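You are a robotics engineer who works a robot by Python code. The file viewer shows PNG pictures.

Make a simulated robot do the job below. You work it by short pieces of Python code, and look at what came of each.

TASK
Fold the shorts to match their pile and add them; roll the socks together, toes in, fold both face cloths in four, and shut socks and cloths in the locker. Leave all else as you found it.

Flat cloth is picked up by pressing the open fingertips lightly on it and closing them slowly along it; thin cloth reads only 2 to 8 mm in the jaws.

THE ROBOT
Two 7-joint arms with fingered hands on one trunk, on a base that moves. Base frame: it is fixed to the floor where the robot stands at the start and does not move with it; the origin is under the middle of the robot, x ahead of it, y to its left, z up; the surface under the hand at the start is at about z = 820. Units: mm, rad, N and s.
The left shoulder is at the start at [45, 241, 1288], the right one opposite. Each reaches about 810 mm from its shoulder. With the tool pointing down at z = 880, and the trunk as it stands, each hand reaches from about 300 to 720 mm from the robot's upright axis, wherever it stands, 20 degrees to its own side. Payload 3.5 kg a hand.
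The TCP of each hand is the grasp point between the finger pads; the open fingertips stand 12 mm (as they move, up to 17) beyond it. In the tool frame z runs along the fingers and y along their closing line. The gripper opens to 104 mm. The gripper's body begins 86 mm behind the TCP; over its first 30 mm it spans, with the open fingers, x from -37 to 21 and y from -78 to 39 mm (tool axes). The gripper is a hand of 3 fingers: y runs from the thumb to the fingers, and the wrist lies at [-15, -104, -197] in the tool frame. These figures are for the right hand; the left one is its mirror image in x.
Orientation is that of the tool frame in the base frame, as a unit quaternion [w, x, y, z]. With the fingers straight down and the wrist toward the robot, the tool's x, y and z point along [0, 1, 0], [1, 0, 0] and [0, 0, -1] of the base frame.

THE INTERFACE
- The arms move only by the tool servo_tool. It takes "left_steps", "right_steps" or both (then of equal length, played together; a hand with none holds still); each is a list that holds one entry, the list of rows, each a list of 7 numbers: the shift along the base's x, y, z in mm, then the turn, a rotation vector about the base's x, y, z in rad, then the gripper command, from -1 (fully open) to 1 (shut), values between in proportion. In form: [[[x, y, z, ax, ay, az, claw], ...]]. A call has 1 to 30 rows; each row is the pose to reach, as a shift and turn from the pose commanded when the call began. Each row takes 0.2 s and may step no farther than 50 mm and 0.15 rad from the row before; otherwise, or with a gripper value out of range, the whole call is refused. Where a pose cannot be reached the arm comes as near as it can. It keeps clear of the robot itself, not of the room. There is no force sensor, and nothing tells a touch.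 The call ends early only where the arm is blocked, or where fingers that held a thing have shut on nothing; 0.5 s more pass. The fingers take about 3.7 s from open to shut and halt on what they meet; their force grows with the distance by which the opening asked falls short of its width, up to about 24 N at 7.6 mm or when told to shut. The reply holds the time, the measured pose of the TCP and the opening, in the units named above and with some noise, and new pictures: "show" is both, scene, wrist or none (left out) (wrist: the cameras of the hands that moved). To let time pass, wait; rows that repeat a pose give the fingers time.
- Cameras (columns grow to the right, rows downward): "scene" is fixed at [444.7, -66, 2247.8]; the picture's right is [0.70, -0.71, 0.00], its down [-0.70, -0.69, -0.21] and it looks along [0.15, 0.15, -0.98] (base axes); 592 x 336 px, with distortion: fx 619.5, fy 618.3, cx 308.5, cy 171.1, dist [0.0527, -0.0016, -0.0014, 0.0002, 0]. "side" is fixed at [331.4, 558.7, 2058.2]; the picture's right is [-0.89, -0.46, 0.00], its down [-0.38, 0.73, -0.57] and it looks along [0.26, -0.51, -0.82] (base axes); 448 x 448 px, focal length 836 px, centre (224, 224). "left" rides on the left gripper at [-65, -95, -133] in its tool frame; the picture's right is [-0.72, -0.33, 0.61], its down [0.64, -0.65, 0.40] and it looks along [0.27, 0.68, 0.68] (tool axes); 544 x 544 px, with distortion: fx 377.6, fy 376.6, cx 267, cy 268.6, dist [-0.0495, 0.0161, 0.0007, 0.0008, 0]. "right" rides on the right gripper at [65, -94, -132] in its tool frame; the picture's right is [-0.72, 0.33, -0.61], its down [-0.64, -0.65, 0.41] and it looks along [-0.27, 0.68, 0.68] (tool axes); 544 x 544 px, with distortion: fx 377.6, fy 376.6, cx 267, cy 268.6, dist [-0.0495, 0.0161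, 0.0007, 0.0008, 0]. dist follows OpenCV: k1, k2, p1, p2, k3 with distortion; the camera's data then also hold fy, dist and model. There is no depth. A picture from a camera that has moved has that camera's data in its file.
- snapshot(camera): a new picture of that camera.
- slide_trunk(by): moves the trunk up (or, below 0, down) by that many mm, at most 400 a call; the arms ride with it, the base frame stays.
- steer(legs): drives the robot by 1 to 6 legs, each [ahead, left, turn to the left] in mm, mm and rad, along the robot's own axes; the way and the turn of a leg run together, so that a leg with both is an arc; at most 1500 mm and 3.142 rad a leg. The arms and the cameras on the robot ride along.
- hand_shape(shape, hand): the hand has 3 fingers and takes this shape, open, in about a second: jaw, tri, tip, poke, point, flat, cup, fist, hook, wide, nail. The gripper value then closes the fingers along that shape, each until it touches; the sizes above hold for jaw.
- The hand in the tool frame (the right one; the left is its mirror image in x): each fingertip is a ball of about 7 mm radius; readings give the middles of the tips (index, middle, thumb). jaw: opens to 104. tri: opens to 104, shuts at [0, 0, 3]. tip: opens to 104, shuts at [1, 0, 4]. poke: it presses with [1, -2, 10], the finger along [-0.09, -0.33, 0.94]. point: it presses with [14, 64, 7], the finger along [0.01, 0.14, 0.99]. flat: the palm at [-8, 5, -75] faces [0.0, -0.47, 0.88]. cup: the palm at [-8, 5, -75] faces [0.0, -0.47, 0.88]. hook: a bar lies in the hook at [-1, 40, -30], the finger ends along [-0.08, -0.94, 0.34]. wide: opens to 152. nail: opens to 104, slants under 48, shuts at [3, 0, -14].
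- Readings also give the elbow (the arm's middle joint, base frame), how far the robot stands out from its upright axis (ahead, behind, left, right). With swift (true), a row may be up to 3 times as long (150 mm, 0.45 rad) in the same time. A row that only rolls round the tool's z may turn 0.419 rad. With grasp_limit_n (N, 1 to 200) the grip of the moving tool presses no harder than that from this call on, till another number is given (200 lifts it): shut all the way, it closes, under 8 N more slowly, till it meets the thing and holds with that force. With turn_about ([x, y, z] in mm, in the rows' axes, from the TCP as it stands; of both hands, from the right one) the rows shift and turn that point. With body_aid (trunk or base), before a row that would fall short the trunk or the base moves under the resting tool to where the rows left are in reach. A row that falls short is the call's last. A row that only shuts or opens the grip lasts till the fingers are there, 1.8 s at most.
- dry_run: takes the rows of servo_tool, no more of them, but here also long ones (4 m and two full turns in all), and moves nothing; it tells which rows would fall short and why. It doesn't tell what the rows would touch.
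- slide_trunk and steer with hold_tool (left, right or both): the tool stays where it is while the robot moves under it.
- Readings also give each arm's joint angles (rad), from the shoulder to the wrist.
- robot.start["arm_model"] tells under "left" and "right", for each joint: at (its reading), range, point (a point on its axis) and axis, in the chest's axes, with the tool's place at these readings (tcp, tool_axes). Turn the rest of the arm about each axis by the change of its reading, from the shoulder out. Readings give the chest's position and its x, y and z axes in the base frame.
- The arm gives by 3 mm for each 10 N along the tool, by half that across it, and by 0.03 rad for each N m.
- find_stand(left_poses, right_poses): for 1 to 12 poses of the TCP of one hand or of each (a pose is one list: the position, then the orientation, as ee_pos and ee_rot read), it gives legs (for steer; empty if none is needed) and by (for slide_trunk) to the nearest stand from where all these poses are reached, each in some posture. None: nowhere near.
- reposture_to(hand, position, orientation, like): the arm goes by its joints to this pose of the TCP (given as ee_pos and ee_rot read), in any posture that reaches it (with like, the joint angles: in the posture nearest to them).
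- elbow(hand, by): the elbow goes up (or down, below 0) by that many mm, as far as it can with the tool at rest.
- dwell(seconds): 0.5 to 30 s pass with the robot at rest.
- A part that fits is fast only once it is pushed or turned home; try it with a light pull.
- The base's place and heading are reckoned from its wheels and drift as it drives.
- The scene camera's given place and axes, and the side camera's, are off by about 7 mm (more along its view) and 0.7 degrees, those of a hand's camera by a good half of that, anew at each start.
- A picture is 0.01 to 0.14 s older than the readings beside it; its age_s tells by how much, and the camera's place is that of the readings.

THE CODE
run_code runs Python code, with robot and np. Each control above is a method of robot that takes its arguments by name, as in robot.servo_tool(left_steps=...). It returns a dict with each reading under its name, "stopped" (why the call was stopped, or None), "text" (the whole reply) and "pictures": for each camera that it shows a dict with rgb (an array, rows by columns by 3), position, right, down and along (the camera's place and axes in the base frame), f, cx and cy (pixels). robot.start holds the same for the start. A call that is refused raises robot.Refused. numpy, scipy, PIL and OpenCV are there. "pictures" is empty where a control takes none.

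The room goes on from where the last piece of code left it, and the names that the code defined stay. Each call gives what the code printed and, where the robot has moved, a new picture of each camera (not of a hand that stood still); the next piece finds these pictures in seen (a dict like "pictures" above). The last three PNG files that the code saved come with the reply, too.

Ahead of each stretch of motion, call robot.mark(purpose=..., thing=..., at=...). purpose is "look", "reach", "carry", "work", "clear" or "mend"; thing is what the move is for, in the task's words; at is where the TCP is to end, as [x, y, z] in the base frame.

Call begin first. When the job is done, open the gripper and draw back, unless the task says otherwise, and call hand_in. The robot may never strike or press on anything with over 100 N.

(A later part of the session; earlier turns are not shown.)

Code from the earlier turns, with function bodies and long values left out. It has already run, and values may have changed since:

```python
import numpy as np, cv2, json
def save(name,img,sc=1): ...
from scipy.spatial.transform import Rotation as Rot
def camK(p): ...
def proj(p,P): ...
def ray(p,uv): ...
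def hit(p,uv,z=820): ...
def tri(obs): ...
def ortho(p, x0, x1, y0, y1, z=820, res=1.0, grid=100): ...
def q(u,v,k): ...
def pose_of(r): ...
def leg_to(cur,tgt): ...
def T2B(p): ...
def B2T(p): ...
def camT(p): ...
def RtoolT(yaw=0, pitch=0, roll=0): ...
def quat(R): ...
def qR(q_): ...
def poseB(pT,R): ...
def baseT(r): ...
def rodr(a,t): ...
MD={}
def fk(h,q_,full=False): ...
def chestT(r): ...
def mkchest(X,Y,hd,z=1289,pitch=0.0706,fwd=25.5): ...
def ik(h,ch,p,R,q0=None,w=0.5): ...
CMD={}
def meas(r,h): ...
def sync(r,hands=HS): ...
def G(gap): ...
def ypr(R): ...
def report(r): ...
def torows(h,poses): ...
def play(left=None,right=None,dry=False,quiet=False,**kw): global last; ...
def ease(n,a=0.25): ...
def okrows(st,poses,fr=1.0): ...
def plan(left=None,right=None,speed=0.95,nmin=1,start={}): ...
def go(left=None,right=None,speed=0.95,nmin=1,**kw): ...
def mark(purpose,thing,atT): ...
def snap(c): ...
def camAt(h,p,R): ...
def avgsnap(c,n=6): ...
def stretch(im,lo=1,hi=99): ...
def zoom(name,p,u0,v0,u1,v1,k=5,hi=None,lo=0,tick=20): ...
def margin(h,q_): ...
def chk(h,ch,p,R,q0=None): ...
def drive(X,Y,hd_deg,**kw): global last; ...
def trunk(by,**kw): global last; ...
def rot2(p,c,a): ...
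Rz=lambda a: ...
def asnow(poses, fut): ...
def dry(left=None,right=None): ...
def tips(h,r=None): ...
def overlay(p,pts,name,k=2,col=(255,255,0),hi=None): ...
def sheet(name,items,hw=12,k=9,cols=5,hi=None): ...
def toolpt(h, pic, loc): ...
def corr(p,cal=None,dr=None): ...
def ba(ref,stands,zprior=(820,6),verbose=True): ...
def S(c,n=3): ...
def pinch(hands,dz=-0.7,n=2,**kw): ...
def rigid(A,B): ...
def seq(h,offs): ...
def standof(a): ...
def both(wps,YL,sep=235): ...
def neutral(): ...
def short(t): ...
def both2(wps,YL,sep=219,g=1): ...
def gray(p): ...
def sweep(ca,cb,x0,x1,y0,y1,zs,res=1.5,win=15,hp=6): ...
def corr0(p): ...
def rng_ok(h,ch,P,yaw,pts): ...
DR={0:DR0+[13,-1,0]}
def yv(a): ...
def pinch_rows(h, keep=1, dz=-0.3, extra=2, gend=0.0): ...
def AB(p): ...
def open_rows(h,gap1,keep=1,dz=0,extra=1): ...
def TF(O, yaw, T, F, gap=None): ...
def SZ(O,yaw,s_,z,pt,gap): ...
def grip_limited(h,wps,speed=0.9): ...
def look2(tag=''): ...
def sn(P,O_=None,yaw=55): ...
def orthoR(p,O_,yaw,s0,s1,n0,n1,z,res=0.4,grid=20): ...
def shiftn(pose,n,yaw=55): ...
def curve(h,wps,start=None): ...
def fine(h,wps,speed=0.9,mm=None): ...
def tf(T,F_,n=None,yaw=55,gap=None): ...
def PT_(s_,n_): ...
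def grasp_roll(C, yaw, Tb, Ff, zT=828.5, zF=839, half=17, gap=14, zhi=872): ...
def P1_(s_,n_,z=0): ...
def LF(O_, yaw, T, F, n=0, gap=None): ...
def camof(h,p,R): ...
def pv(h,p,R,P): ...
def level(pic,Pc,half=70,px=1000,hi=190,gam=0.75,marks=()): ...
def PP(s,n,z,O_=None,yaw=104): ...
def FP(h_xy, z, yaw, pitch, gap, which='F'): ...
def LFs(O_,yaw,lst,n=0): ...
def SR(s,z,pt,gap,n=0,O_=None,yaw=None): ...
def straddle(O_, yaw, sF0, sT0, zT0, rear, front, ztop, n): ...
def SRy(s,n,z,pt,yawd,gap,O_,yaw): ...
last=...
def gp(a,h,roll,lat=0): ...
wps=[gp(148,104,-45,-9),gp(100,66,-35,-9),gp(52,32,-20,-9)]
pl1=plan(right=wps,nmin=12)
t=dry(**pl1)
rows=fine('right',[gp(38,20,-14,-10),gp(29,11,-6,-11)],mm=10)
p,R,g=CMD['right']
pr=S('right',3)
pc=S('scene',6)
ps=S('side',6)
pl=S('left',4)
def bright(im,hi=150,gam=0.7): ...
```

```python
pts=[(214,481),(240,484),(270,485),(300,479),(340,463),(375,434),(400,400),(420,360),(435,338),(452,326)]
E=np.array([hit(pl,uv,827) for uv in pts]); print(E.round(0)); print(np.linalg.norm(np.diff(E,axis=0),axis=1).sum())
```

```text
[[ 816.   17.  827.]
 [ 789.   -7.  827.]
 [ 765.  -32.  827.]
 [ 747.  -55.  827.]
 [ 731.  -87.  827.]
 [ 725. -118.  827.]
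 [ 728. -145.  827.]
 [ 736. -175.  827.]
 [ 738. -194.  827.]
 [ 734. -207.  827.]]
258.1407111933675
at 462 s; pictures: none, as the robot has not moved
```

```python
def Rzy(z,y):
    z=np.array(z,float); z/=np.linalg.norm(z); y=np.array(y,float); y-=z*(y@z); y/=np.linalg.norm(y); return np.c_[np.cross(y,z),y,z]
def shake(yaw,down,tilt=0):
    # right hand, fingers on the right, thumb on the left; tilt>0 turns the fingers' side upward
    z=np.array([np.cos(np.radians(yaw))*np.cos(np.radians(down)),np.sin(np.radians(yaw))*np.cos(np.radians(down)),-np.sin(np.radians(down))])
    y=np.array([np.sin(np.radians(yaw)),-np.cos(np.radians(yaw)),0]); R=Rzy(z,y)
    return Rot.from_rotvec(-z*np.radians(tilt)).as_matrix()@R
def wrT(h,ch,q_):
    _,_,pts=fk(h,q_,True); return np.round(ch[0]+ch[1]@pts[3]),np.round(ch[0]+ch[1]@pts[5])
ql=np.array(last['left_joint angles']); qr=np.array(last['right_joint angles'])
print(MD['right']['rng'].round(2).tolist())
for Yb in (-200,-150):
    ch=mkchest(235,Yb,0,1188,0.142,50); print('Yb',Yb)
    for h,p,R,q0 in [('left',(800,-8,835),RtoolT(0,30),ql),('left',(800,-8,835),RtoolT(-10,10),ql),('left',(700,-220,1150),RtoolT(0,30),ql),('left',(700,-220,1180),RtoolT(0,50),ql),('left',(700,-150,1250),RtoolT(10,60),ql),
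        ('right',(740,-290,880),shake(15,30),qr),('right',(740,-290,880),shake(35,30),qr),('right',(740,-290,880),shake(35,30,30),qr),('right',(700,-250,950),shake(30,10,0),qr),('right',(700,-250,950),shake(30,10,30),qr)]:
        q_,s=chk(h,ch,p,R,q0); print(p,s[:75],wrT(h,ch,q_))
```

```text
[[-1.15, 2.97], [-0.4, 2.57], [-2.57, 2.57], [0.03, 2.51], [-2.86, 2.86], [-2.01, 2.01], [-3.0, 3.0]]
Yb -200
(800, -8, 835) l e=0 m=0.62 q=[ 0.74  0.76 -1.15  1.9  -0.31 -1.03  1.42] elb=[ 188.  430. (array([448., 230., 997.]), array([611.,   7., 954.]))
(800, -8, 835) l e=0 m=0.70 q=[ 1.03  0.81 -1.25  1.82  0.4  -0.95  1.02] elb=[ 219.  441. (array([ 486.,  241., 1048.]), array([ 668.,   31., 1011.]))
(700, -220, 1150) l e=0 m=0.03 q=[ 1.91  0.16 -1.43  2.13  0.68 -1.98  1.7 ] elb=[303. 260. 1 (array([ 600.,   60., 1250.]), array([ 511., -205., 1269.]))
(700, -220, 1180) l e=0 m=0.03 q=[ 1.12 -0.12 -1.05  2.24 -0.57 -1.98  0.72] elb=[ 294.  181. (array([ 559.,  -19., 1032.]), array([ 482., -205., 1227.]))
(700, -150, 1250) l e=0 m=0.03 q=[ 1.17 -0.11 -0.93  2.32 -0.77 -1.98  0.49] elb=[301. 186. - (array([ 569.,  -14., 1047.]), array([ 478., -174., 1258.]))
(740, -290, 880) r e=0 m=0.17 q=[ 0.64  0.28 -1.22  1.91 -0.62 -1.83  2.68] elb=[ 205. -299. (array([ 455., -499.,  928.]), array([ 541., -235.,  966.]))
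(740, -290, 880) r e=0 m=0.33 q=[ 0.7   0.55 -1.29  2.08 -0.46 -1.51  2.67] elb=[ 201. -375. (array([ 455., -575.,  959.]), array([ 534., -307.,  966.]))
(740, -290, 880) r e=0 m=0.44 q=[ 0.83  0.67 -1.56  2.02 -0.76 -1.35  2.57] elb=[ 209. -404. (array([ 467., -604.,  989.]), array([ 526., -339.,  922.]))
(700, -250, 950) r e=0 m=0.09 q=[ 0.76  0.42 -1.52  2.13 -0.81 -1.76  2.92] elb=[ 219. -337. (array([ 473., -537.,  952.]), array([ 477., -258.,  969.]))
(700, -250, 950) r e=0 m=0.41 q=[ 0.59  0.49 -1.43  2.03 -1.21 -1.47  2.59] elb=[ 180. -356. (array([ 431., -556.,  935.]), array([ 481., -281.,  920.]))
Yb -150
(800, -8, 835) l e=0 m=0.65 q=[ 0.78  0.63 -1.21  1.86 -0.33 -1.13  1.41] elb=[ 211.  396. (array([468., 246., 983.]), array([611.,   7., 954.]))
(800, -8, 835) l e=0 m=0.72 q=[ 1.04  0.68 -1.28  1.8   0.34 -1.05  1.08] elb=[ 242.  409. (array([ 507.,  259., 1035.]), array([ 668.,   31., 1011.]))
(700, -220, 1150) l e=0 m=0.03 q=[ 1.91 -0.01 -1.43  1.97  0.66 -1.98  1.7 ] elb=[303. 210. 1 (array([ 599.,   60., 1249.]), array([ 511., -205., 1269.]))
(700, -220, 1180) l e=0 m=0.03 q=[ 1.19 -0.22 -1.12  2.07 -0.57 -1.98  0.81] elb=[292. 148. - (array([ 561.,   -2., 1051.]), array([ 482., -205., 1227.]))
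(700, -150, 1250) l e=0 m=0.03 q=[ 1.21 -0.22 -1.01  2.16 -0.82 -1.98  0.56] elb=[296. 152. - (array([ 566.,    2., 1059.]), array([ 478., -174., 1258.]))
(740, -290, 880) r e=0 m=0.17 q=[ 0.7   0.47 -1.28  2.02 -0.5  -1.83  2.78] elb=[ 208. -353. (array([ 461., -503.,  951.]), array([ 541., -235.,  966.]))
(740, -290, 880) r e=0 m=0.30 q=[ 0.67  0.72 -1.25  2.15 -0.43 -1.41  2.7 ] elb=[ 179. -419. (array([ 436., -569.,  978.]), array([ 534., -307.,  966.]))
(740, -290, 880) r e=0 m=0.36 q=[ 0.83  0.83 -1.55  2.06 -0.78 -1.26  2.64] elb=[ 186. -443. (array([ 448., -593., 1010.]), array([ 526., -339.,  922.]))
(700, -250, 950) r e=0 m=0.09 q=[ 0.66  0.59 -1.41  2.24 -0.83 -1.65  2.91] elb=[ 187. -385. (array([ 441., -535.,  956.]), array([ 477., -258.,  969.]))
(700, -250, 950) r e=0 m=0.35 q=[ 0.51  0.64 -1.33  2.11 -1.23 -1.38  2.65] elb=[ 152. -399. (array([ 404., -549.,  947.]), array([ 481., -281.,  920.]))
at 462 s; pictures: none, as the robot has not moved
```

```python
mark('reach','purple face cloth',CMD['left'][0])
r=drive(235,-200,0,hold_tool='left'); STAND=7
print(r['stopped'])
pl=S('left',4); pr=S('right',3); pc=S('scene',4)
save('a.png',bright(ortho(pl,680,980,-300,120,z=835,res=0.4,grid=50),200))
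save('b.png',bright(ortho(pr,600,1000,-700,0,z=835,res=0.7,grid=50),255,1))
save('c.png',pl['rgb'],2)
print(DR)
```

```text
leg [  0.394 207.368  -0.005]
L [ 699.8 -133.2  949.4] ypr [-18.   18.1  -0.2] err [0. 0. 0.] gap 29.2 q [ 1.09  0.67 -1.25  2.34  0.27 -1.44  1.16] elb [ 516.  202. 1046.]
R [ 746.6 -450.9  937. ] ypr [-15.5   4.8  -0. ] err [0. 0. 0.] gap 29.2 q [ 1.46  0.97 -1.5   2.14  0.65 -1.46  1.49] elb [ 491. -678. 1140.]
t 466.4 base [ 233.219 -205.652   -0.002] chest [ 284.3 -204.  1188.5]
None
{0: array([1.27181699, 6.0789401 , 0.00676544])}
at 466 s; pictures: scene, right, left, side, a.png, b.png, c.png
```

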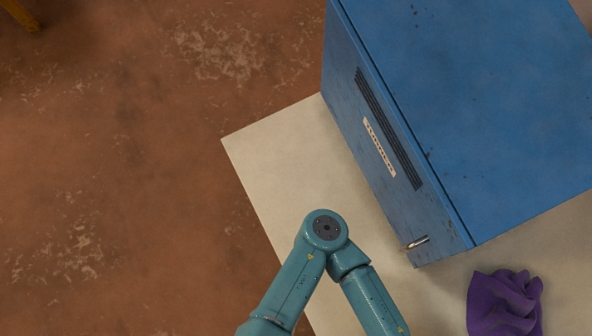

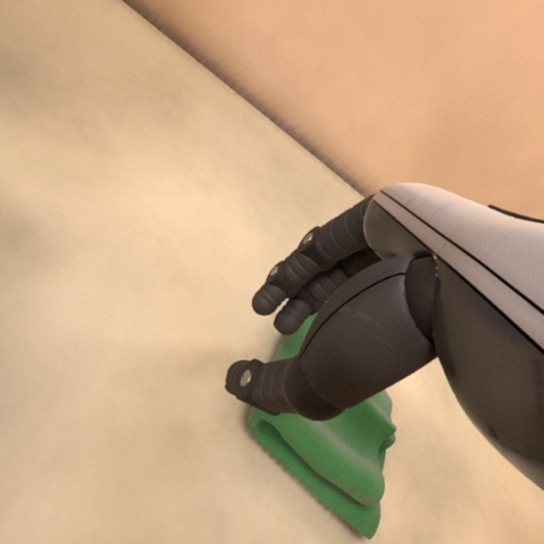

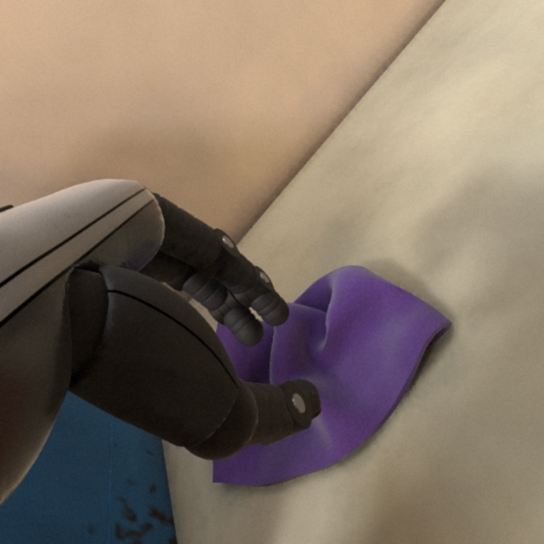

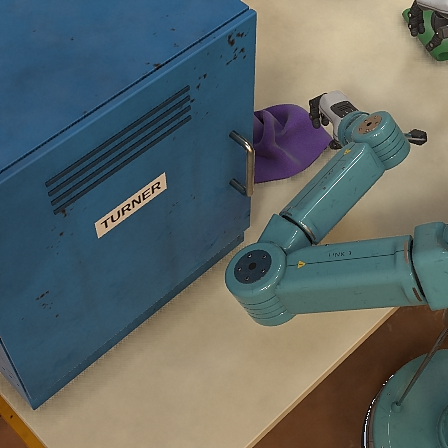

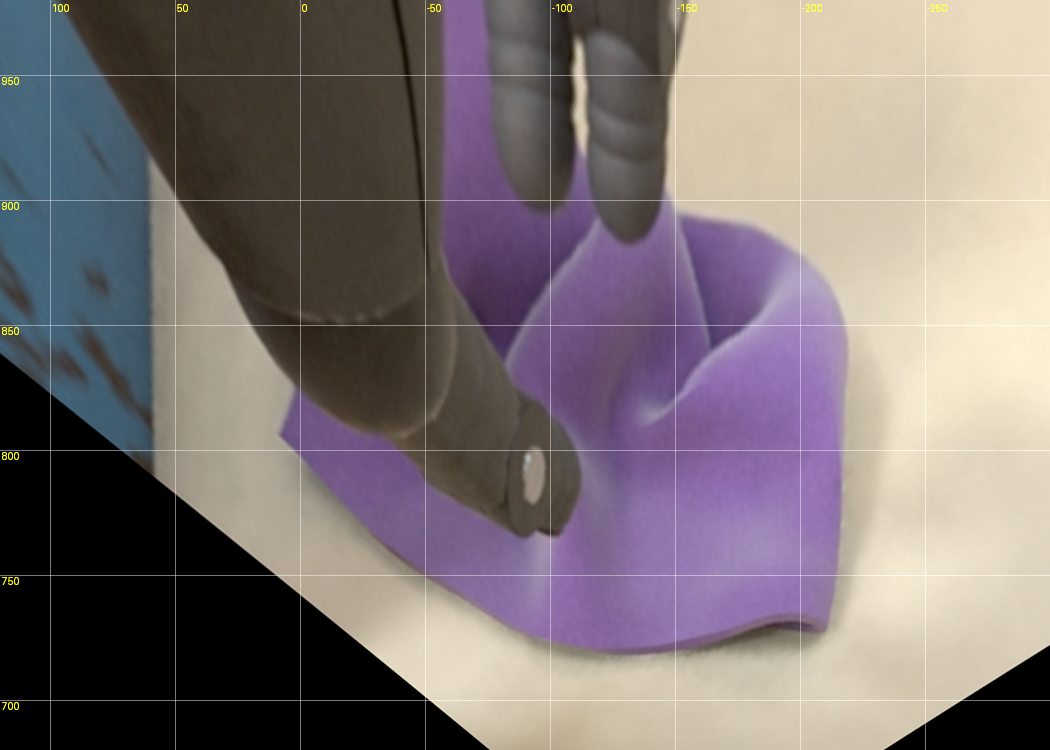

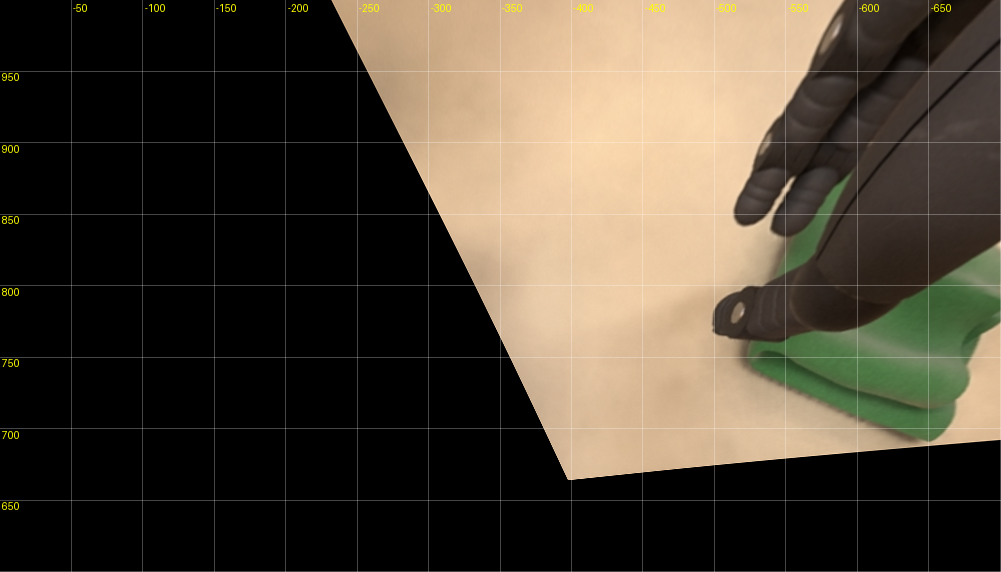

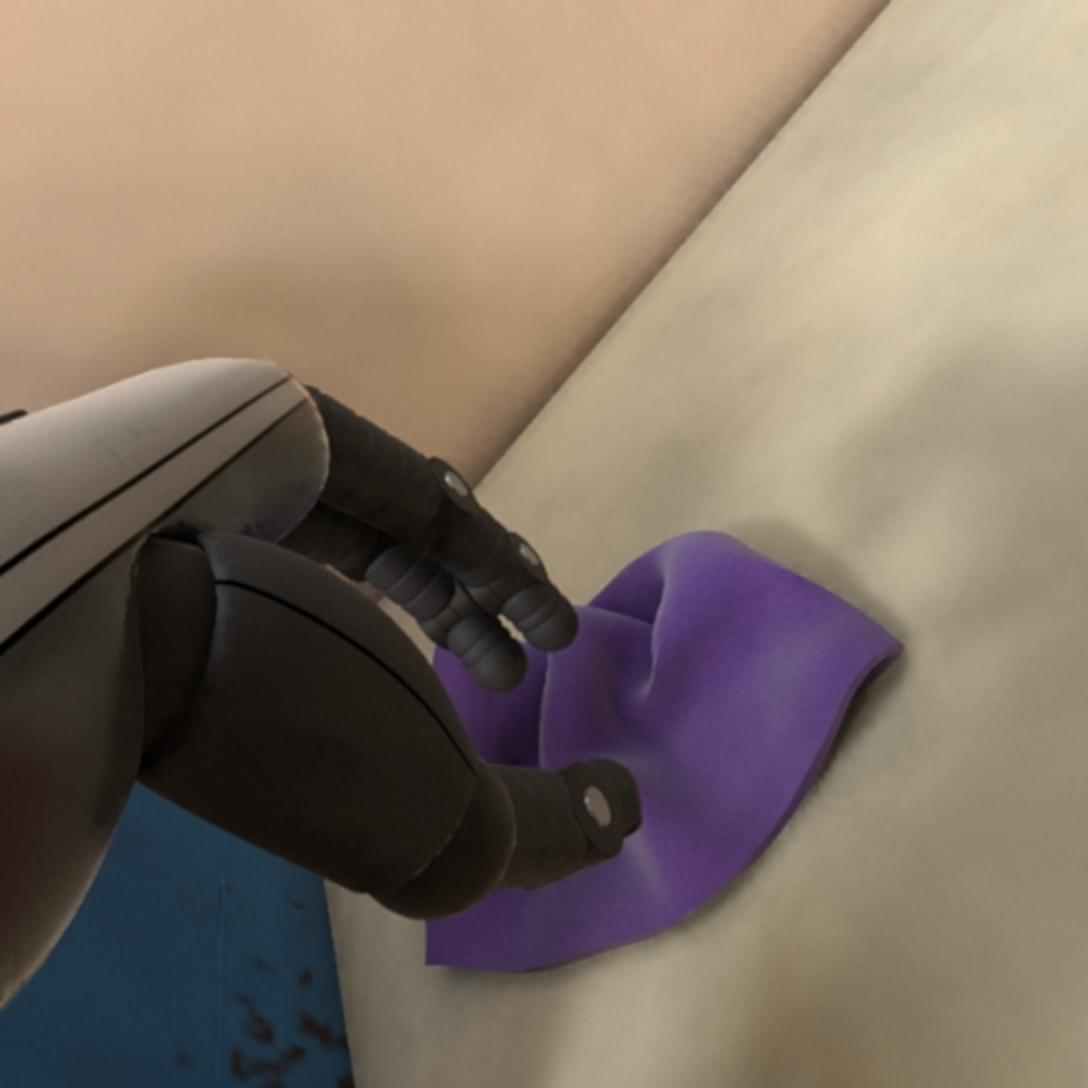

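```python
pl0=pl
w1=FP((748,-14),838,0,33,40,'T')
pl1=plan(left=[((715,-60,905),RtoolT(-8,28),G(36)),w1],nmin=8)
t=dry(**pl1); print(t); assert 'short' not in t
mark('reach','purple face cloth',w1[0])
play(**pl1)
pl=S('left',4); pc=S('scene',4)
save('a.png',bright(ortho(pl,720,900,-120,80,z=835,res=0.2,grid=20),200))
save('c.png',pl['rgb'],2)
```

```text
every row is in reach
L [769.  -15.2 856. ] ypr [-0.2 33.   0.2] err [-0.9 -1.2  0.7] gap 38.2 q [ 0.78  0.85 -1.27  2.05 -0.39 -1.14  1.53] elb [ 443.  243. 1013.]
R [ 746.6 -451.3  936.9] ypr [-15.5   4.8  -0. ] err [ 0.  -0.4 -0.1] gap 29.2 q [ 1.46  0.97 -1.5   2.14  0.65 -1.46  1.49] elb [ 491. -679. 1139.]
t 469.1 base [ 233.252 -205.747   -0.002] chest [ 284.4 -204.5 1188.1]
at 469 s; pictures: scene, left, side, a.png, c.png
```

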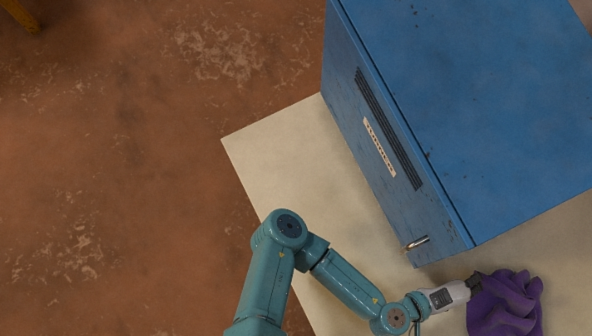

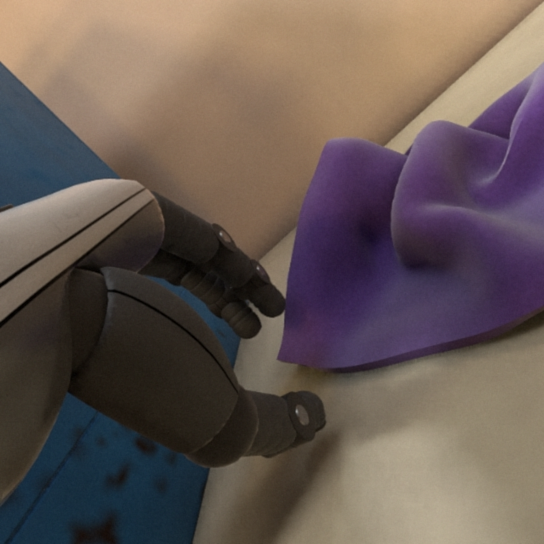

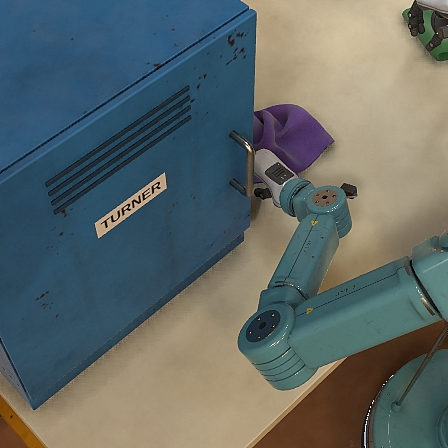

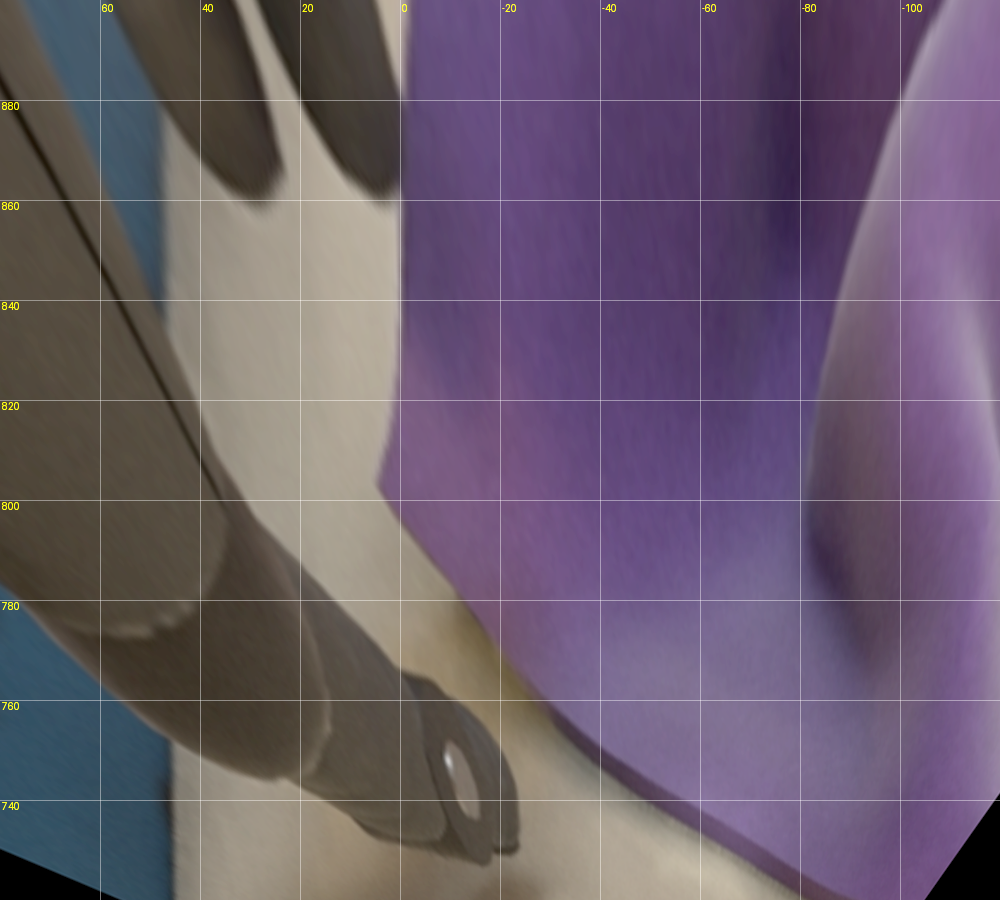

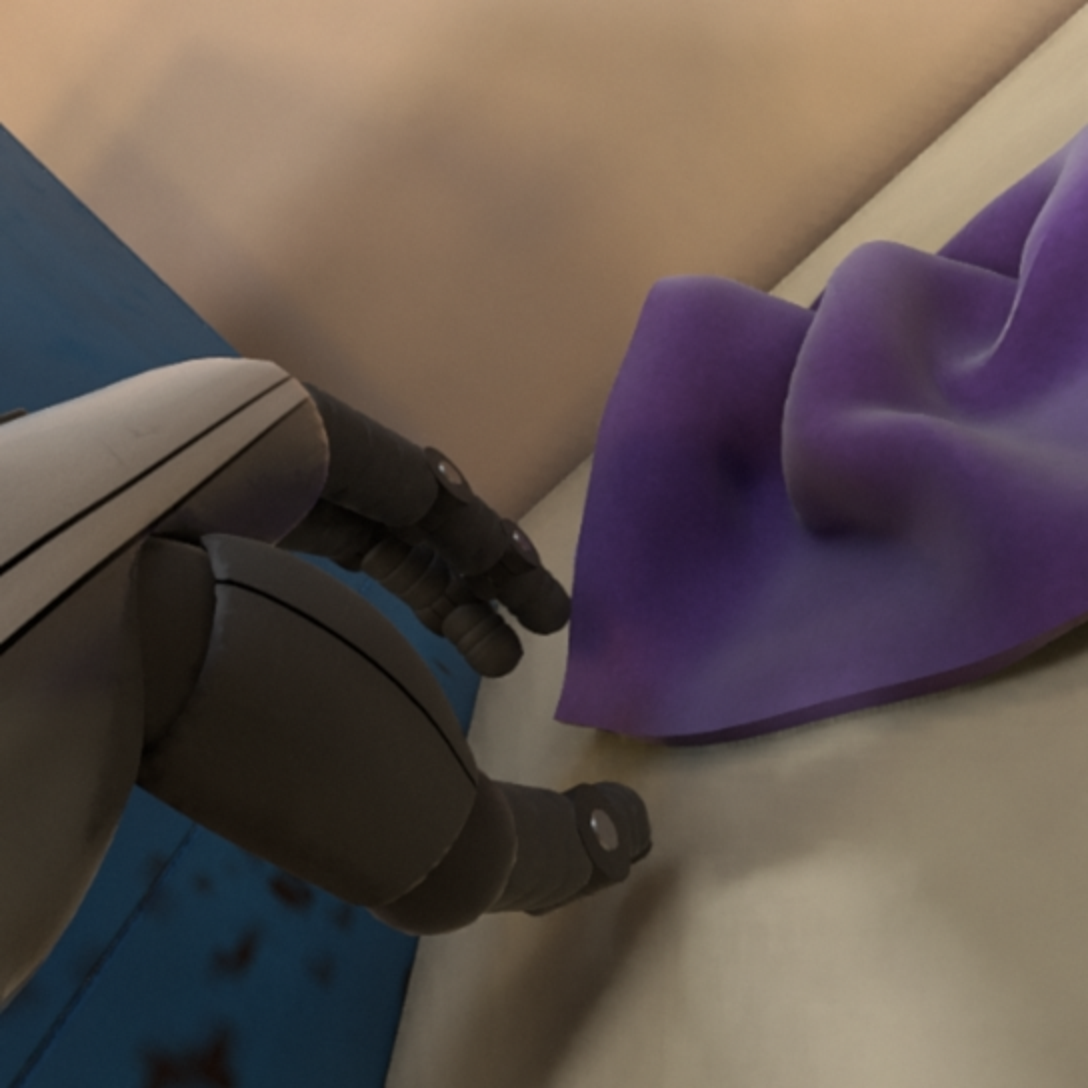

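```python
print(tri([(pl0,(213,482.5)),(pl,(277,359.5))]))
for z in (825,830,835,840):
    print(z,hit(pl0,(213,482.5),z).round(1),hit(pl,(277,359.5),z).round(1))
save('a.png',level(pl,(790,-20,835),half=70,px=1000,hi=140))
ims=[]
for z in (824,830,836):
    A=bright(ortho(pl0,730,830,-70,30,z=z,res=0.25,grid=0),200).astype(float); B=bright(ortho(pl,730,830,-70,30,z=z,res=0.25,grid=20),160).astype(float)
    ims.append((A+B)/2)
save('b.png',np.hstack(ims))
```

```text
(array([806.9435767 ,   7.89940232, 833.04639198]), [1.3, 1.3])
825 [816.7  15.6 825. ] [824.3  14.7 825. ]
830 [810.9  11.8 830. ] [813.    9.4 830. ]
835 [805.    7.9 835. ] [801.6   4.1 835. ]
840 [799.1   4.1 840. ] [790.2  -1.2 840. ]
at 469 s; pictures: a.png, b.png
```

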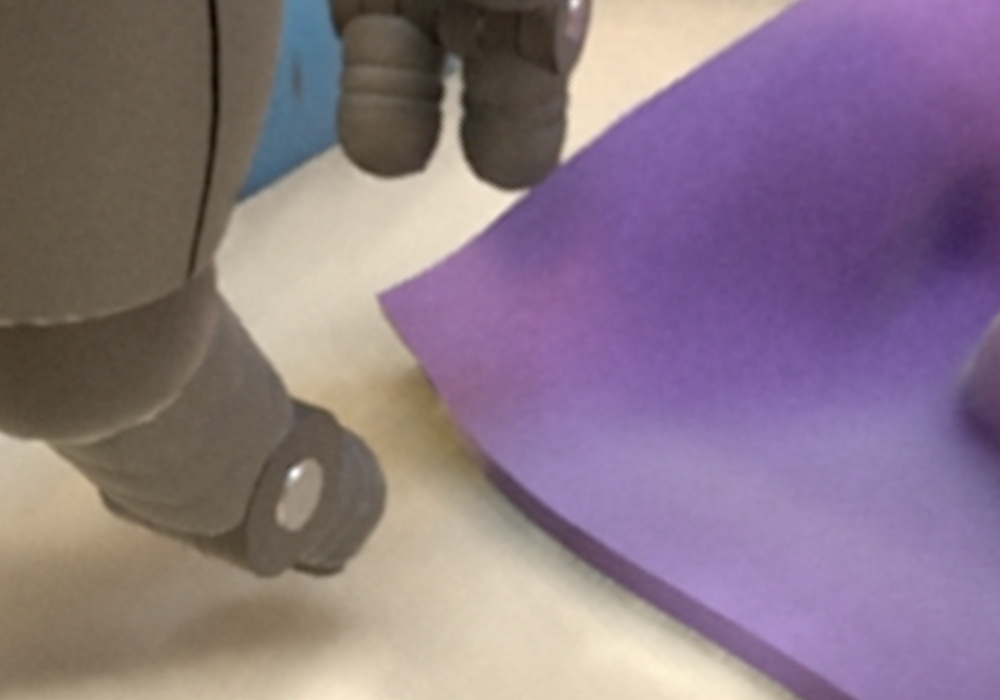

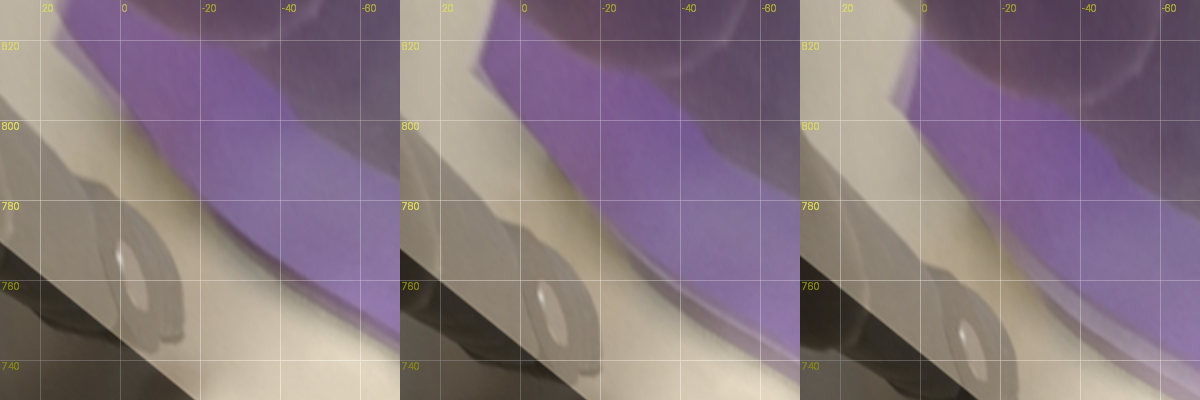

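```python
ql=np.array(last['left_joint angles']); qr=np.array(last['right_joint angles'])
ch=chestT(last)
for h,p,R,q0 in [('right',(808,-4,833),RtoolT(y,pp,rr),qr) for y,pp,rr in [(50,-4,0),(60,-4,0),(60,-4,-10),(75,-4,-10),(75,-4,-20),(90,-4,-20)]]+[('right',(760,-200,1065),RtoolT(60,10,-10),qr),('right',(730,-420,950),RtoolT(45,-10,-20),qr)]:
    q_,s=chk(h,ch,p,R,q0); print(p,s[:70],wrT(h,ch,q_))
# locker side on the table, from both left views
for p_,uvs in ((pl0,[(170,500),(165,460)]),(pl,[(200,520),(207,475),(238,350)])):
    print([hit(p_,uv,821).round(0) for uv in uvs])
```

```text
(808, -4, 833) r e=25 m=0.03 q=[ 1.39 -0.37 -1.57  0.55  1.24 -0.76  0.11] elb=[ 286. (array([ 560., -309., 1099.]), array([ 741., -105., 1038.]))
(808, -4, 833) r e=29 m=0.03 q=[ 1.4  -0.37 -1.57  0.51  1.42 -0.75 -0.19] elb=[ 286. (array([ 561., -309., 1101.]), array([ 751., -114., 1038.]))
(808, -4, 833) r e=24 m=0.03 q=[ 1.38 -0.37 -1.57  0.61  1.12 -0.77 -0.02] elb=[ 286. (array([ 559., -309., 1096.]), array([ 729.,  -95., 1037.]))
(808, -4, 833) r e=26 m=0.03 q=[ 1.39 -0.37 -1.57  0.54  1.41 -0.74 -0.49] elb=[ 286. (array([ 560., -309., 1099.]), array([ 745., -108., 1038.]))
(808, -4, 833) r e=15 m=0.03 q=[ 1.36 -0.37 -1.57  0.62  1.11 -0.71 -0.33] elb=[ 285. (array([ 558., -309., 1091.]), array([ 723.,  -92., 1031.]))
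(808, -4, 833) r e=15 m=0.03 q=[ 1.37 -0.37 -1.57  0.54  1.46 -0.7  -0.85] elb=[ 285. (array([ 559., -309., 1095.]), array([ 742., -108., 1031.]))
(760, -200, 1065) r e=0 m=0.68 q=[ 1.66  0.5  -1.32  1.83  1.19 -1.05  0.3 ] elb=[ 297.  (array([ 582., -565., 1178.]), array([ 675., -309., 1241.]))
(730, -420, 950) r e=0 m=0.42 q=[ 1.61  0.94 -1.55  2.09  1.02 -1.2   0.31] elb=[ 220.  (array([ 502., -673., 1165.]), array([ 643., -432., 1156.]))
[array([852.,  74., 821.]), array([906.,  73., 821.])]
[array([743.,  65., 821.]), array([770.,  68., 821.]), array([900.,  69., 821.])]
at 469 s; pictures: none, as the robot has not moved
```

```python
def seg_clear(h,ch,q_,pts_):
    _,_,pts=fk(h,q_,True); E=ch[0]+ch[1]@pts[3]; W=ch[0]+ch[1]@pts[5]
    out=[]
    for (x,y,z0,z1) in pts_:
        d=1e9
        for s in np.linspace(0,1,30):
            P=E+(W-E)*s; d=min(d,np.linalg.norm([P[0]-x,P[1]-y,max(z0-P[2],P[2]-z1,0)]))
        out.append(round(d))
    return out
OB=[(686,70,849,1347),(646,118,1066,1168)]
for y,pp,rr in [(35,3,0),(35,3,10),(30,5,10),(25,5,12),(45,3,10)]:
    p,R=(812,-6,835),RtoolT(y,pp,rr); q_,s=chk('left',ch,p,R,ql); print(y,pp,rr,s[:66],wrT('left',ch,q_),seg_clear('left',ch,q_,OB))
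for p,R in [((770,-120,1040),RtoolT(15,10,0)),((750,-200,1065),RtoolT(5,10,0))]:
    q_,s=chk('left',ch,p,R,ql); print(p,s[:66],wrT('left',ch,q_),seg_clear('left',ch,q_,OB))
ch2=mkchest(235,-340,0,1188,0.142,50)
for p,R in [((750,-335,1040),RtoolT(5,10,0)),((735,-440,900),RtoolT(-10,0,-10)),((735,-440,900),RtoolT(0,0,-25)),((735,-440,900),RtoolT(-25,0,-10)),((735,-440,900),RtoolT(10,-10,-35))]:
    q_,s=chk('left',ch2,p,R,ql); print(p,s[:66],wrT('left',ch2,q_))
```

```text
35 3 0 l e=0 m=0.36 q=[ 0.96  0.45 -1.02  1.6   0.21 -1.65  1.44] elb=[ 2 (array([ 521.,  146., 1003.]), array([ 709.,  -59., 1027.])) [70, 91]
35 3 10 l e=0 m=0.24 q=[ 1.02  0.35 -1.05  1.47  0.18 -1.76  1.34] elb=[ 2 (array([ 538.,  116., 1010.]), array([ 729.,  -88., 1026.])) [76, 95]
30 5 10 l e=0 m=0.29 q=[ 1.01  0.4  -1.09  1.53  0.17 -1.72  1.31] elb=[ 2 (array([ 534.,  128., 1010.]), array([ 717.,  -83., 1022.])) [77, 94]
25 5 12 l e=0 m=0.32 q=[ 1.01  0.41 -1.1   1.55  0.17 -1.69  1.24] elb=[ 2 (array([ 533.,  132., 1010.]), array([ 713.,  -81., 1021.])) [77, 93]
45 3 10 l e=0 m=0.17 q=[ 1.08  0.31 -1.11  1.36  0.23 -1.84  1.5 ] elb=[ 2 (array([ 551.,  102., 1022.]), array([ 745., -101., 1026.])) [75, 91]
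(770, -120, 1040) l e=0 m=0.03 q=[ 1.42  0.35 -1.14  1.95  0.52 -1.98  1.39] elb=[31 (array([ 588.,  115., 1112.]), array([ 634., -141., 1216.])) [89, 58]
(750, -200, 1065) l e=0 m=0.03 q=[ 1.47  0.16 -1.13  1.88  0.54 -1.98  1.33] elb=[32 (array([ 601.,   57., 1125.]), array([ 612., -197., 1241.])) [86, 75]
(750, -335, 1040) l e=0 m=0.05 q=[ 1.4   0.16 -1.15  1.89  0.47 -1.96  1.32] elb=[32 (array([ 596.,  -76., 1104.]), array([ 612., -332., 1216.]))
(735, -440, 900) l e=0 m=0.45 q=[ 1.14  0.05 -1.23  1.61  0.45 -1.46  1.21] elb=[ 2 (array([ 564., -111., 1029.]), array([ 641., -373., 1092.]))
(735, -440, 900) l e=0 m=0.54 q=[ 1.03  0.14 -1.18  1.72  0.36 -1.35  1.46] elb=[ 2 (array([ 547.,  -85., 1003.]), array([ 631., -343., 1072.]))
(735, -440, 900) l e=0 m=0.50 q=[ 1.14  0.1  -1.19  1.6   0.59 -1.31  0.91] elb=[ 2 (array([ 565.,  -96., 1029.]), array([ 661., -351., 1092.]))
(735, -440, 900) l e=0 m=0.53 q=[ 0.93  0.12 -1.05  1.72  0.38 -1.36  1.62] elb=[ 2 (array([529., -87., 982.]), array([ 638., -330., 1069.]))
at 469 s; pictures: none, as the robot has not moved
```

```python
def TP(xyz,R,gap,which='T'):
    off=np.array([0,gap/2+7.2,3.6]) if which=='F' else np.array([0,-(gap/2+7.8),2.6])
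    return (np.array(xyz,float)-R@off,R,G(gap))
Rg=RtoolT(10,12,15)
w2=TP((769,-18,829.5),Rg,58); w1=(w2[0]+[-3,0,30],RtoolT(8,16,13),G(58))
q_,s=chk('left',ch,w2[0],w2[1],ql); print(w2[0],s[:66],wrT('left',ch,q_),seg_clear('left',ch,q_,OB))
pl1=plan(left=[w1],nmin=7)
t=dry(**pl1); assert 'short' not in t
mark('reach','purple face cloth',w2[0])
play(**pl1)
q_=np.array(last['left_joint angles']); print(seg_clear('left',chestT(last),q_,OB))
assert min(seg_clear('left',chestT(last),q_,OB))>68
play(left=fine('left',[w2],mm=8))
print(tips('left'))
pl=S('left',4)
save('a.png',level(pl,(803,-12,838),half=70,px=1000,hi=140))
```

```text
[804.05160886 -12.50276618 839.6076771 ] l e=0 m=0.44 q=[ 0.99  0.52 -1.21  1.73  0.07 -1.57  1.18] elb=[ 2 (array([ 519.,  162., 1012.]), array([ 670.,  -73., 1008.])) [91, 100]
L [800.3 -13.8 870.7] ypr [ 7.9 15.7 12.8] err [-0.8 -1.3  1.1] gap 56.9 q [ 1.02  0.59 -1.22  1.86  0.07 -1.57  1.2 ] elb [ 515.  181. 1024.]
R [ 746.6 -451.2  936.9] ypr [-15.5   4.8  -0. ] err [ 0.  -0.3 -0.1] gap 29.2 q [ 1.46  0.97 -1.5   2.14  0.65 -1.46  1.5 ] elb [ 491. -678. 1140.]
t 471.0 base [ 233.252 -205.747   -0.002] chest [ 284.1 -204.3 1189.1]
[95, 92]
L [803.  -13.8 840.2] ypr [ 9.9 11.9 15.1] err [-1.  -1.3  0.6] gap 57.3 q [ 1.    0.52 -1.23  1.73  0.08 -1.57  1.19] elb [ 520.  162. 1015.]
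R [ 746.6 -451.4  936.9] ypr [-15.5   4.8  -0. ] err [-0.  -0.5 -0.1] gap 29.2 q [ 1.46  0.97 -1.5   2.14  0.65 -1.46  1.5 ] elb [ 491. -678. 1140.]
t 472.2 base [ 233.252 -205.747   -0.002] chest [ 284.1 -204.5 1189.2]
[[838.90503548 -12.04515767 842.79661996]
 [835.27391735   5.14108114 847.18275455]
 [767.87021845 -18.90635377 829.8290158 ]]
at 472 s; pictures: scene, left, side, a.png
```

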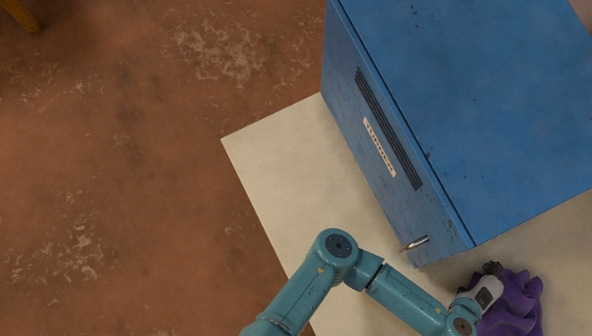

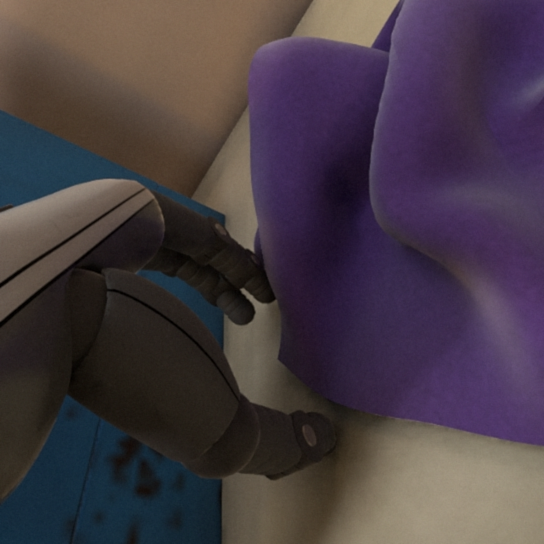

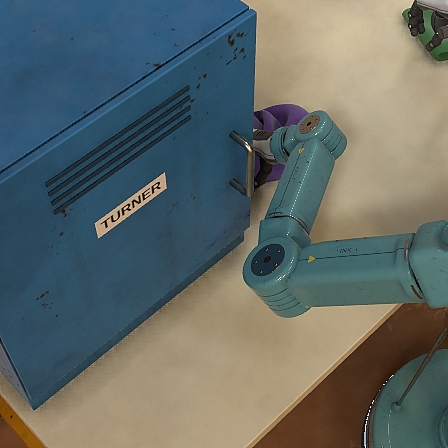

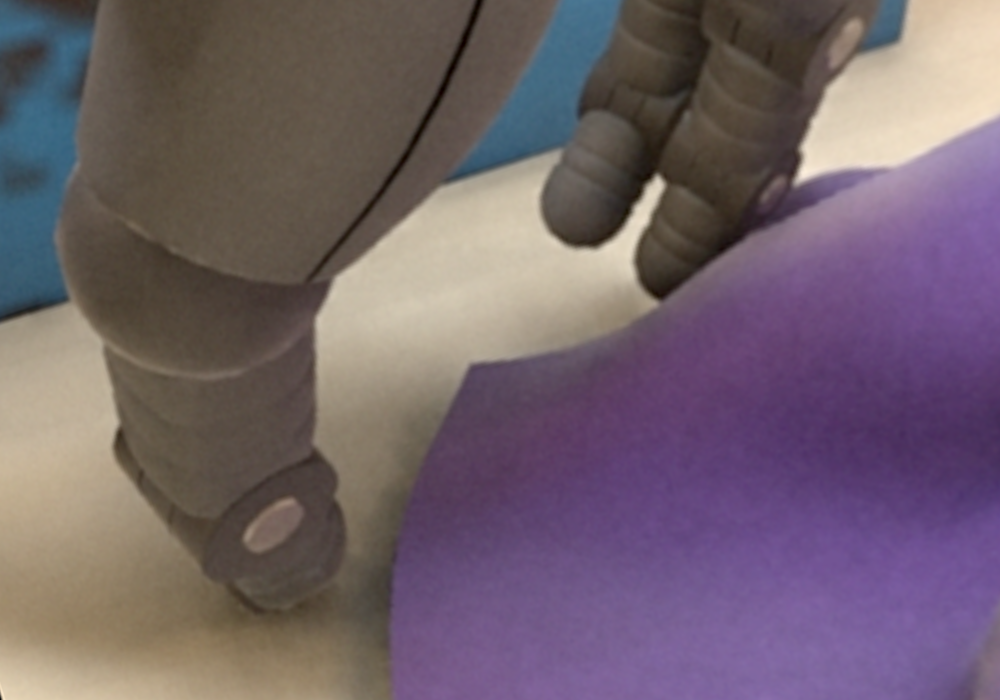

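```python
Rg2=RtoolT(10,1,14)
rows=fine('left',[((805,-15,841),Rg2,G(44))],mm=6)
mark('reach','purple face cloth',rows[-1][0])
play(left=rows,quiet=True)
play(left=pinch_rows('left',keep=0,dz=-0.5,extra=3),quiet=False)
p,R,g=CMD['left']
mark('work','purple face cloth',p+[-12,-25,70])
go(left=[(p+[-3,-5,30],R,1.0),(p+[-12,-25,70],RtoolT(10,5,12),1.0)],nmin=6)
pl=S('left',4); pc=S('scene',4)
save('a.png',level(pl,CMD['left'][0]+[0,-10,-20],half=100,px=1000,hi=160))
```

```text
L [803.5 -16.2 841.5] ypr [10.   0.8 13.8] err [-1.5 -1.2  1. ] gap 3.9 q [ 1.05  0.49 -1.15  1.64  0.31 -1.58  1.05] elb [ 532.  154. 1024.]
R [ 746.6 -451.3  936.9] ypr [-15.5   4.8  -0. ] err [ 0.  -0.4 -0.1] gap 29.2 q [ 1.46  0.97 -1.5   2.14  0.65 -1.46  1.5 ] elb [ 491. -678. 1140.]
t 476.5 base [ 233.252 -205.747   -0.002] chest [ 284.2 -204.4 1189.1]
L [792.2 -41.1 911.7] ypr [10.   5.  12.1] err [-0.8 -1.1  1.2] gap 1.2 q [ 1.13  0.48 -1.12  1.82  0.32 -1.76  1.1 ] elb [ 545.  152. 1042.]
R [ 746.7 -451.4  936.9] ypr [-15.5   4.8  -0. ] err [ 0.1 -0.5 -0.1] gap 29.2 q [ 1.46  0.97 -1.5   2.14  0.65 -1.46  1.49] elb [ 491. -679. 1140.]
t 478.6 base [ 233.252 -205.747   -0.002] chest [ 284.4 -204.4 1188.6]
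at 479 s; pictures: scene, left, side, a.png
```

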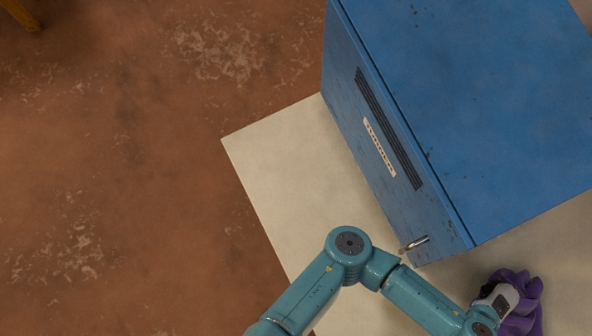

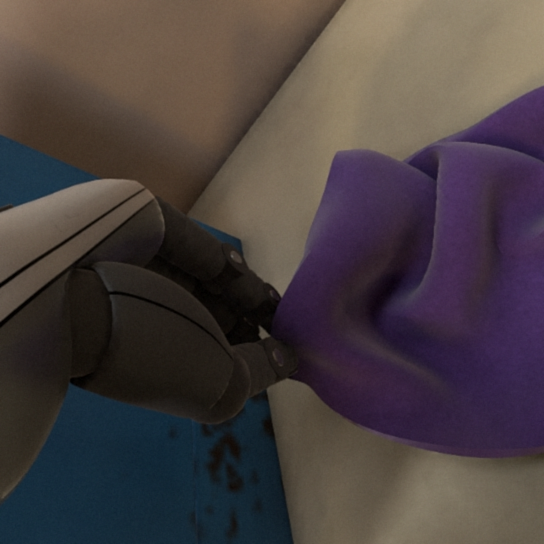

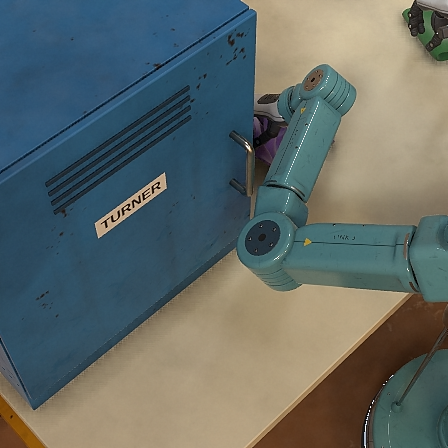

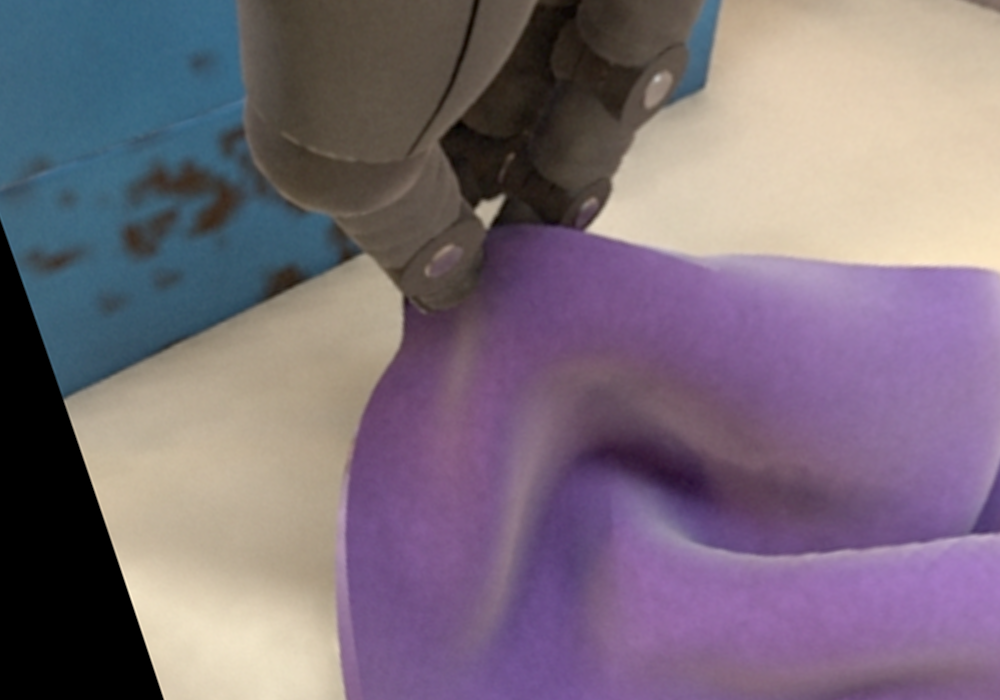

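```python
ql=np.array(last['left_joint angles']); ch=chestT(last)
for p,R in [((775,-75,1010),RtoolT(0,22,0)),((770,-75,1010),RtoolT(-5,28,0)),((770,-75,1010),RtoolT(0,30,-5))]:
    q_,s=chk('left',ch,p,R,ql); print(p,s[:66],wrT('left',ch,q_),seg_clear('left',ch,q_,OB))
```

```text
(775, -75, 1010) l e=0 m=0.32 q=[ 1.13  0.62 -1.03  2.2   0.26 -1.62  1.14] elb=[26 (array([ 530.,  191., 1054.]), array([ 604.,  -60., 1154.])) [115, 91]
(770, -75, 1010) l e=0 m=0.24 q=[ 1.07  0.7  -1.06  2.27  0.17 -1.48  1.14] elb=[ 2 (array([ 511.,  212., 1050.]), array([ 587.,  -44., 1135.])) [127, 103]
(770, -75, 1010) l e=0 m=0.23 q=[ 1.03  0.71 -1.05  2.28  0.1  -1.47  1.23] elb=[ 2 (array([ 505.,  213., 1042.]), array([ 582.,  -43., 1127.])) [132, 108]
at 479 s; pictures: none, as the robot has not moved
```

```python
pl1=plan(left=[((772,-75,1012),RtoolT(0,22,0),1.0)],nmin=6)
t=dry(**pl1); assert 'short' not in t
mark('work','purple face cloth',(772,-205,1012))
play(**pl1,quiet=True)
r=drive(235,-340,0); STAND=8; CMD['left'][2]=1.0
print(r['stopped'])
pl=S('left',4); ps=S('side',4); pr=S('right',2)
save('a.png',bright(ortho(pl,640,1000,-400,60,z=826,res=0.45,grid=50),200))
save('b.png',ps['rgb'][40:260,200:448],4)
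save('c.png',pl['rgb'],2)
```

```text
leg [   1.882 -134.252    0.002]
L [ 771.6 -203.8 1012.6] ypr [-0.  21.8  0.1] err [0. 0. 0.] gap 1.2 q [ 1.13  0.62 -1.03  2.21  0.27 -1.64  1.14] elb [ 530.   62. 1056.]
R [ 748.5 -579.4  936.9] ypr [-15.4   4.8  -0. ] err [0. 0. 0.] gap 29.2 q [ 1.46  0.97 -1.5   2.14  0.65 -1.46  1.49] elb [ 494. -807. 1140.]
t 482.3 base [ 231.76  -333.951   -0.002] chest [ 285.6 -333.5 1188.3]
None
at 483 s; pictures: scene, right, left, side, a.png, b.png, c.png
```

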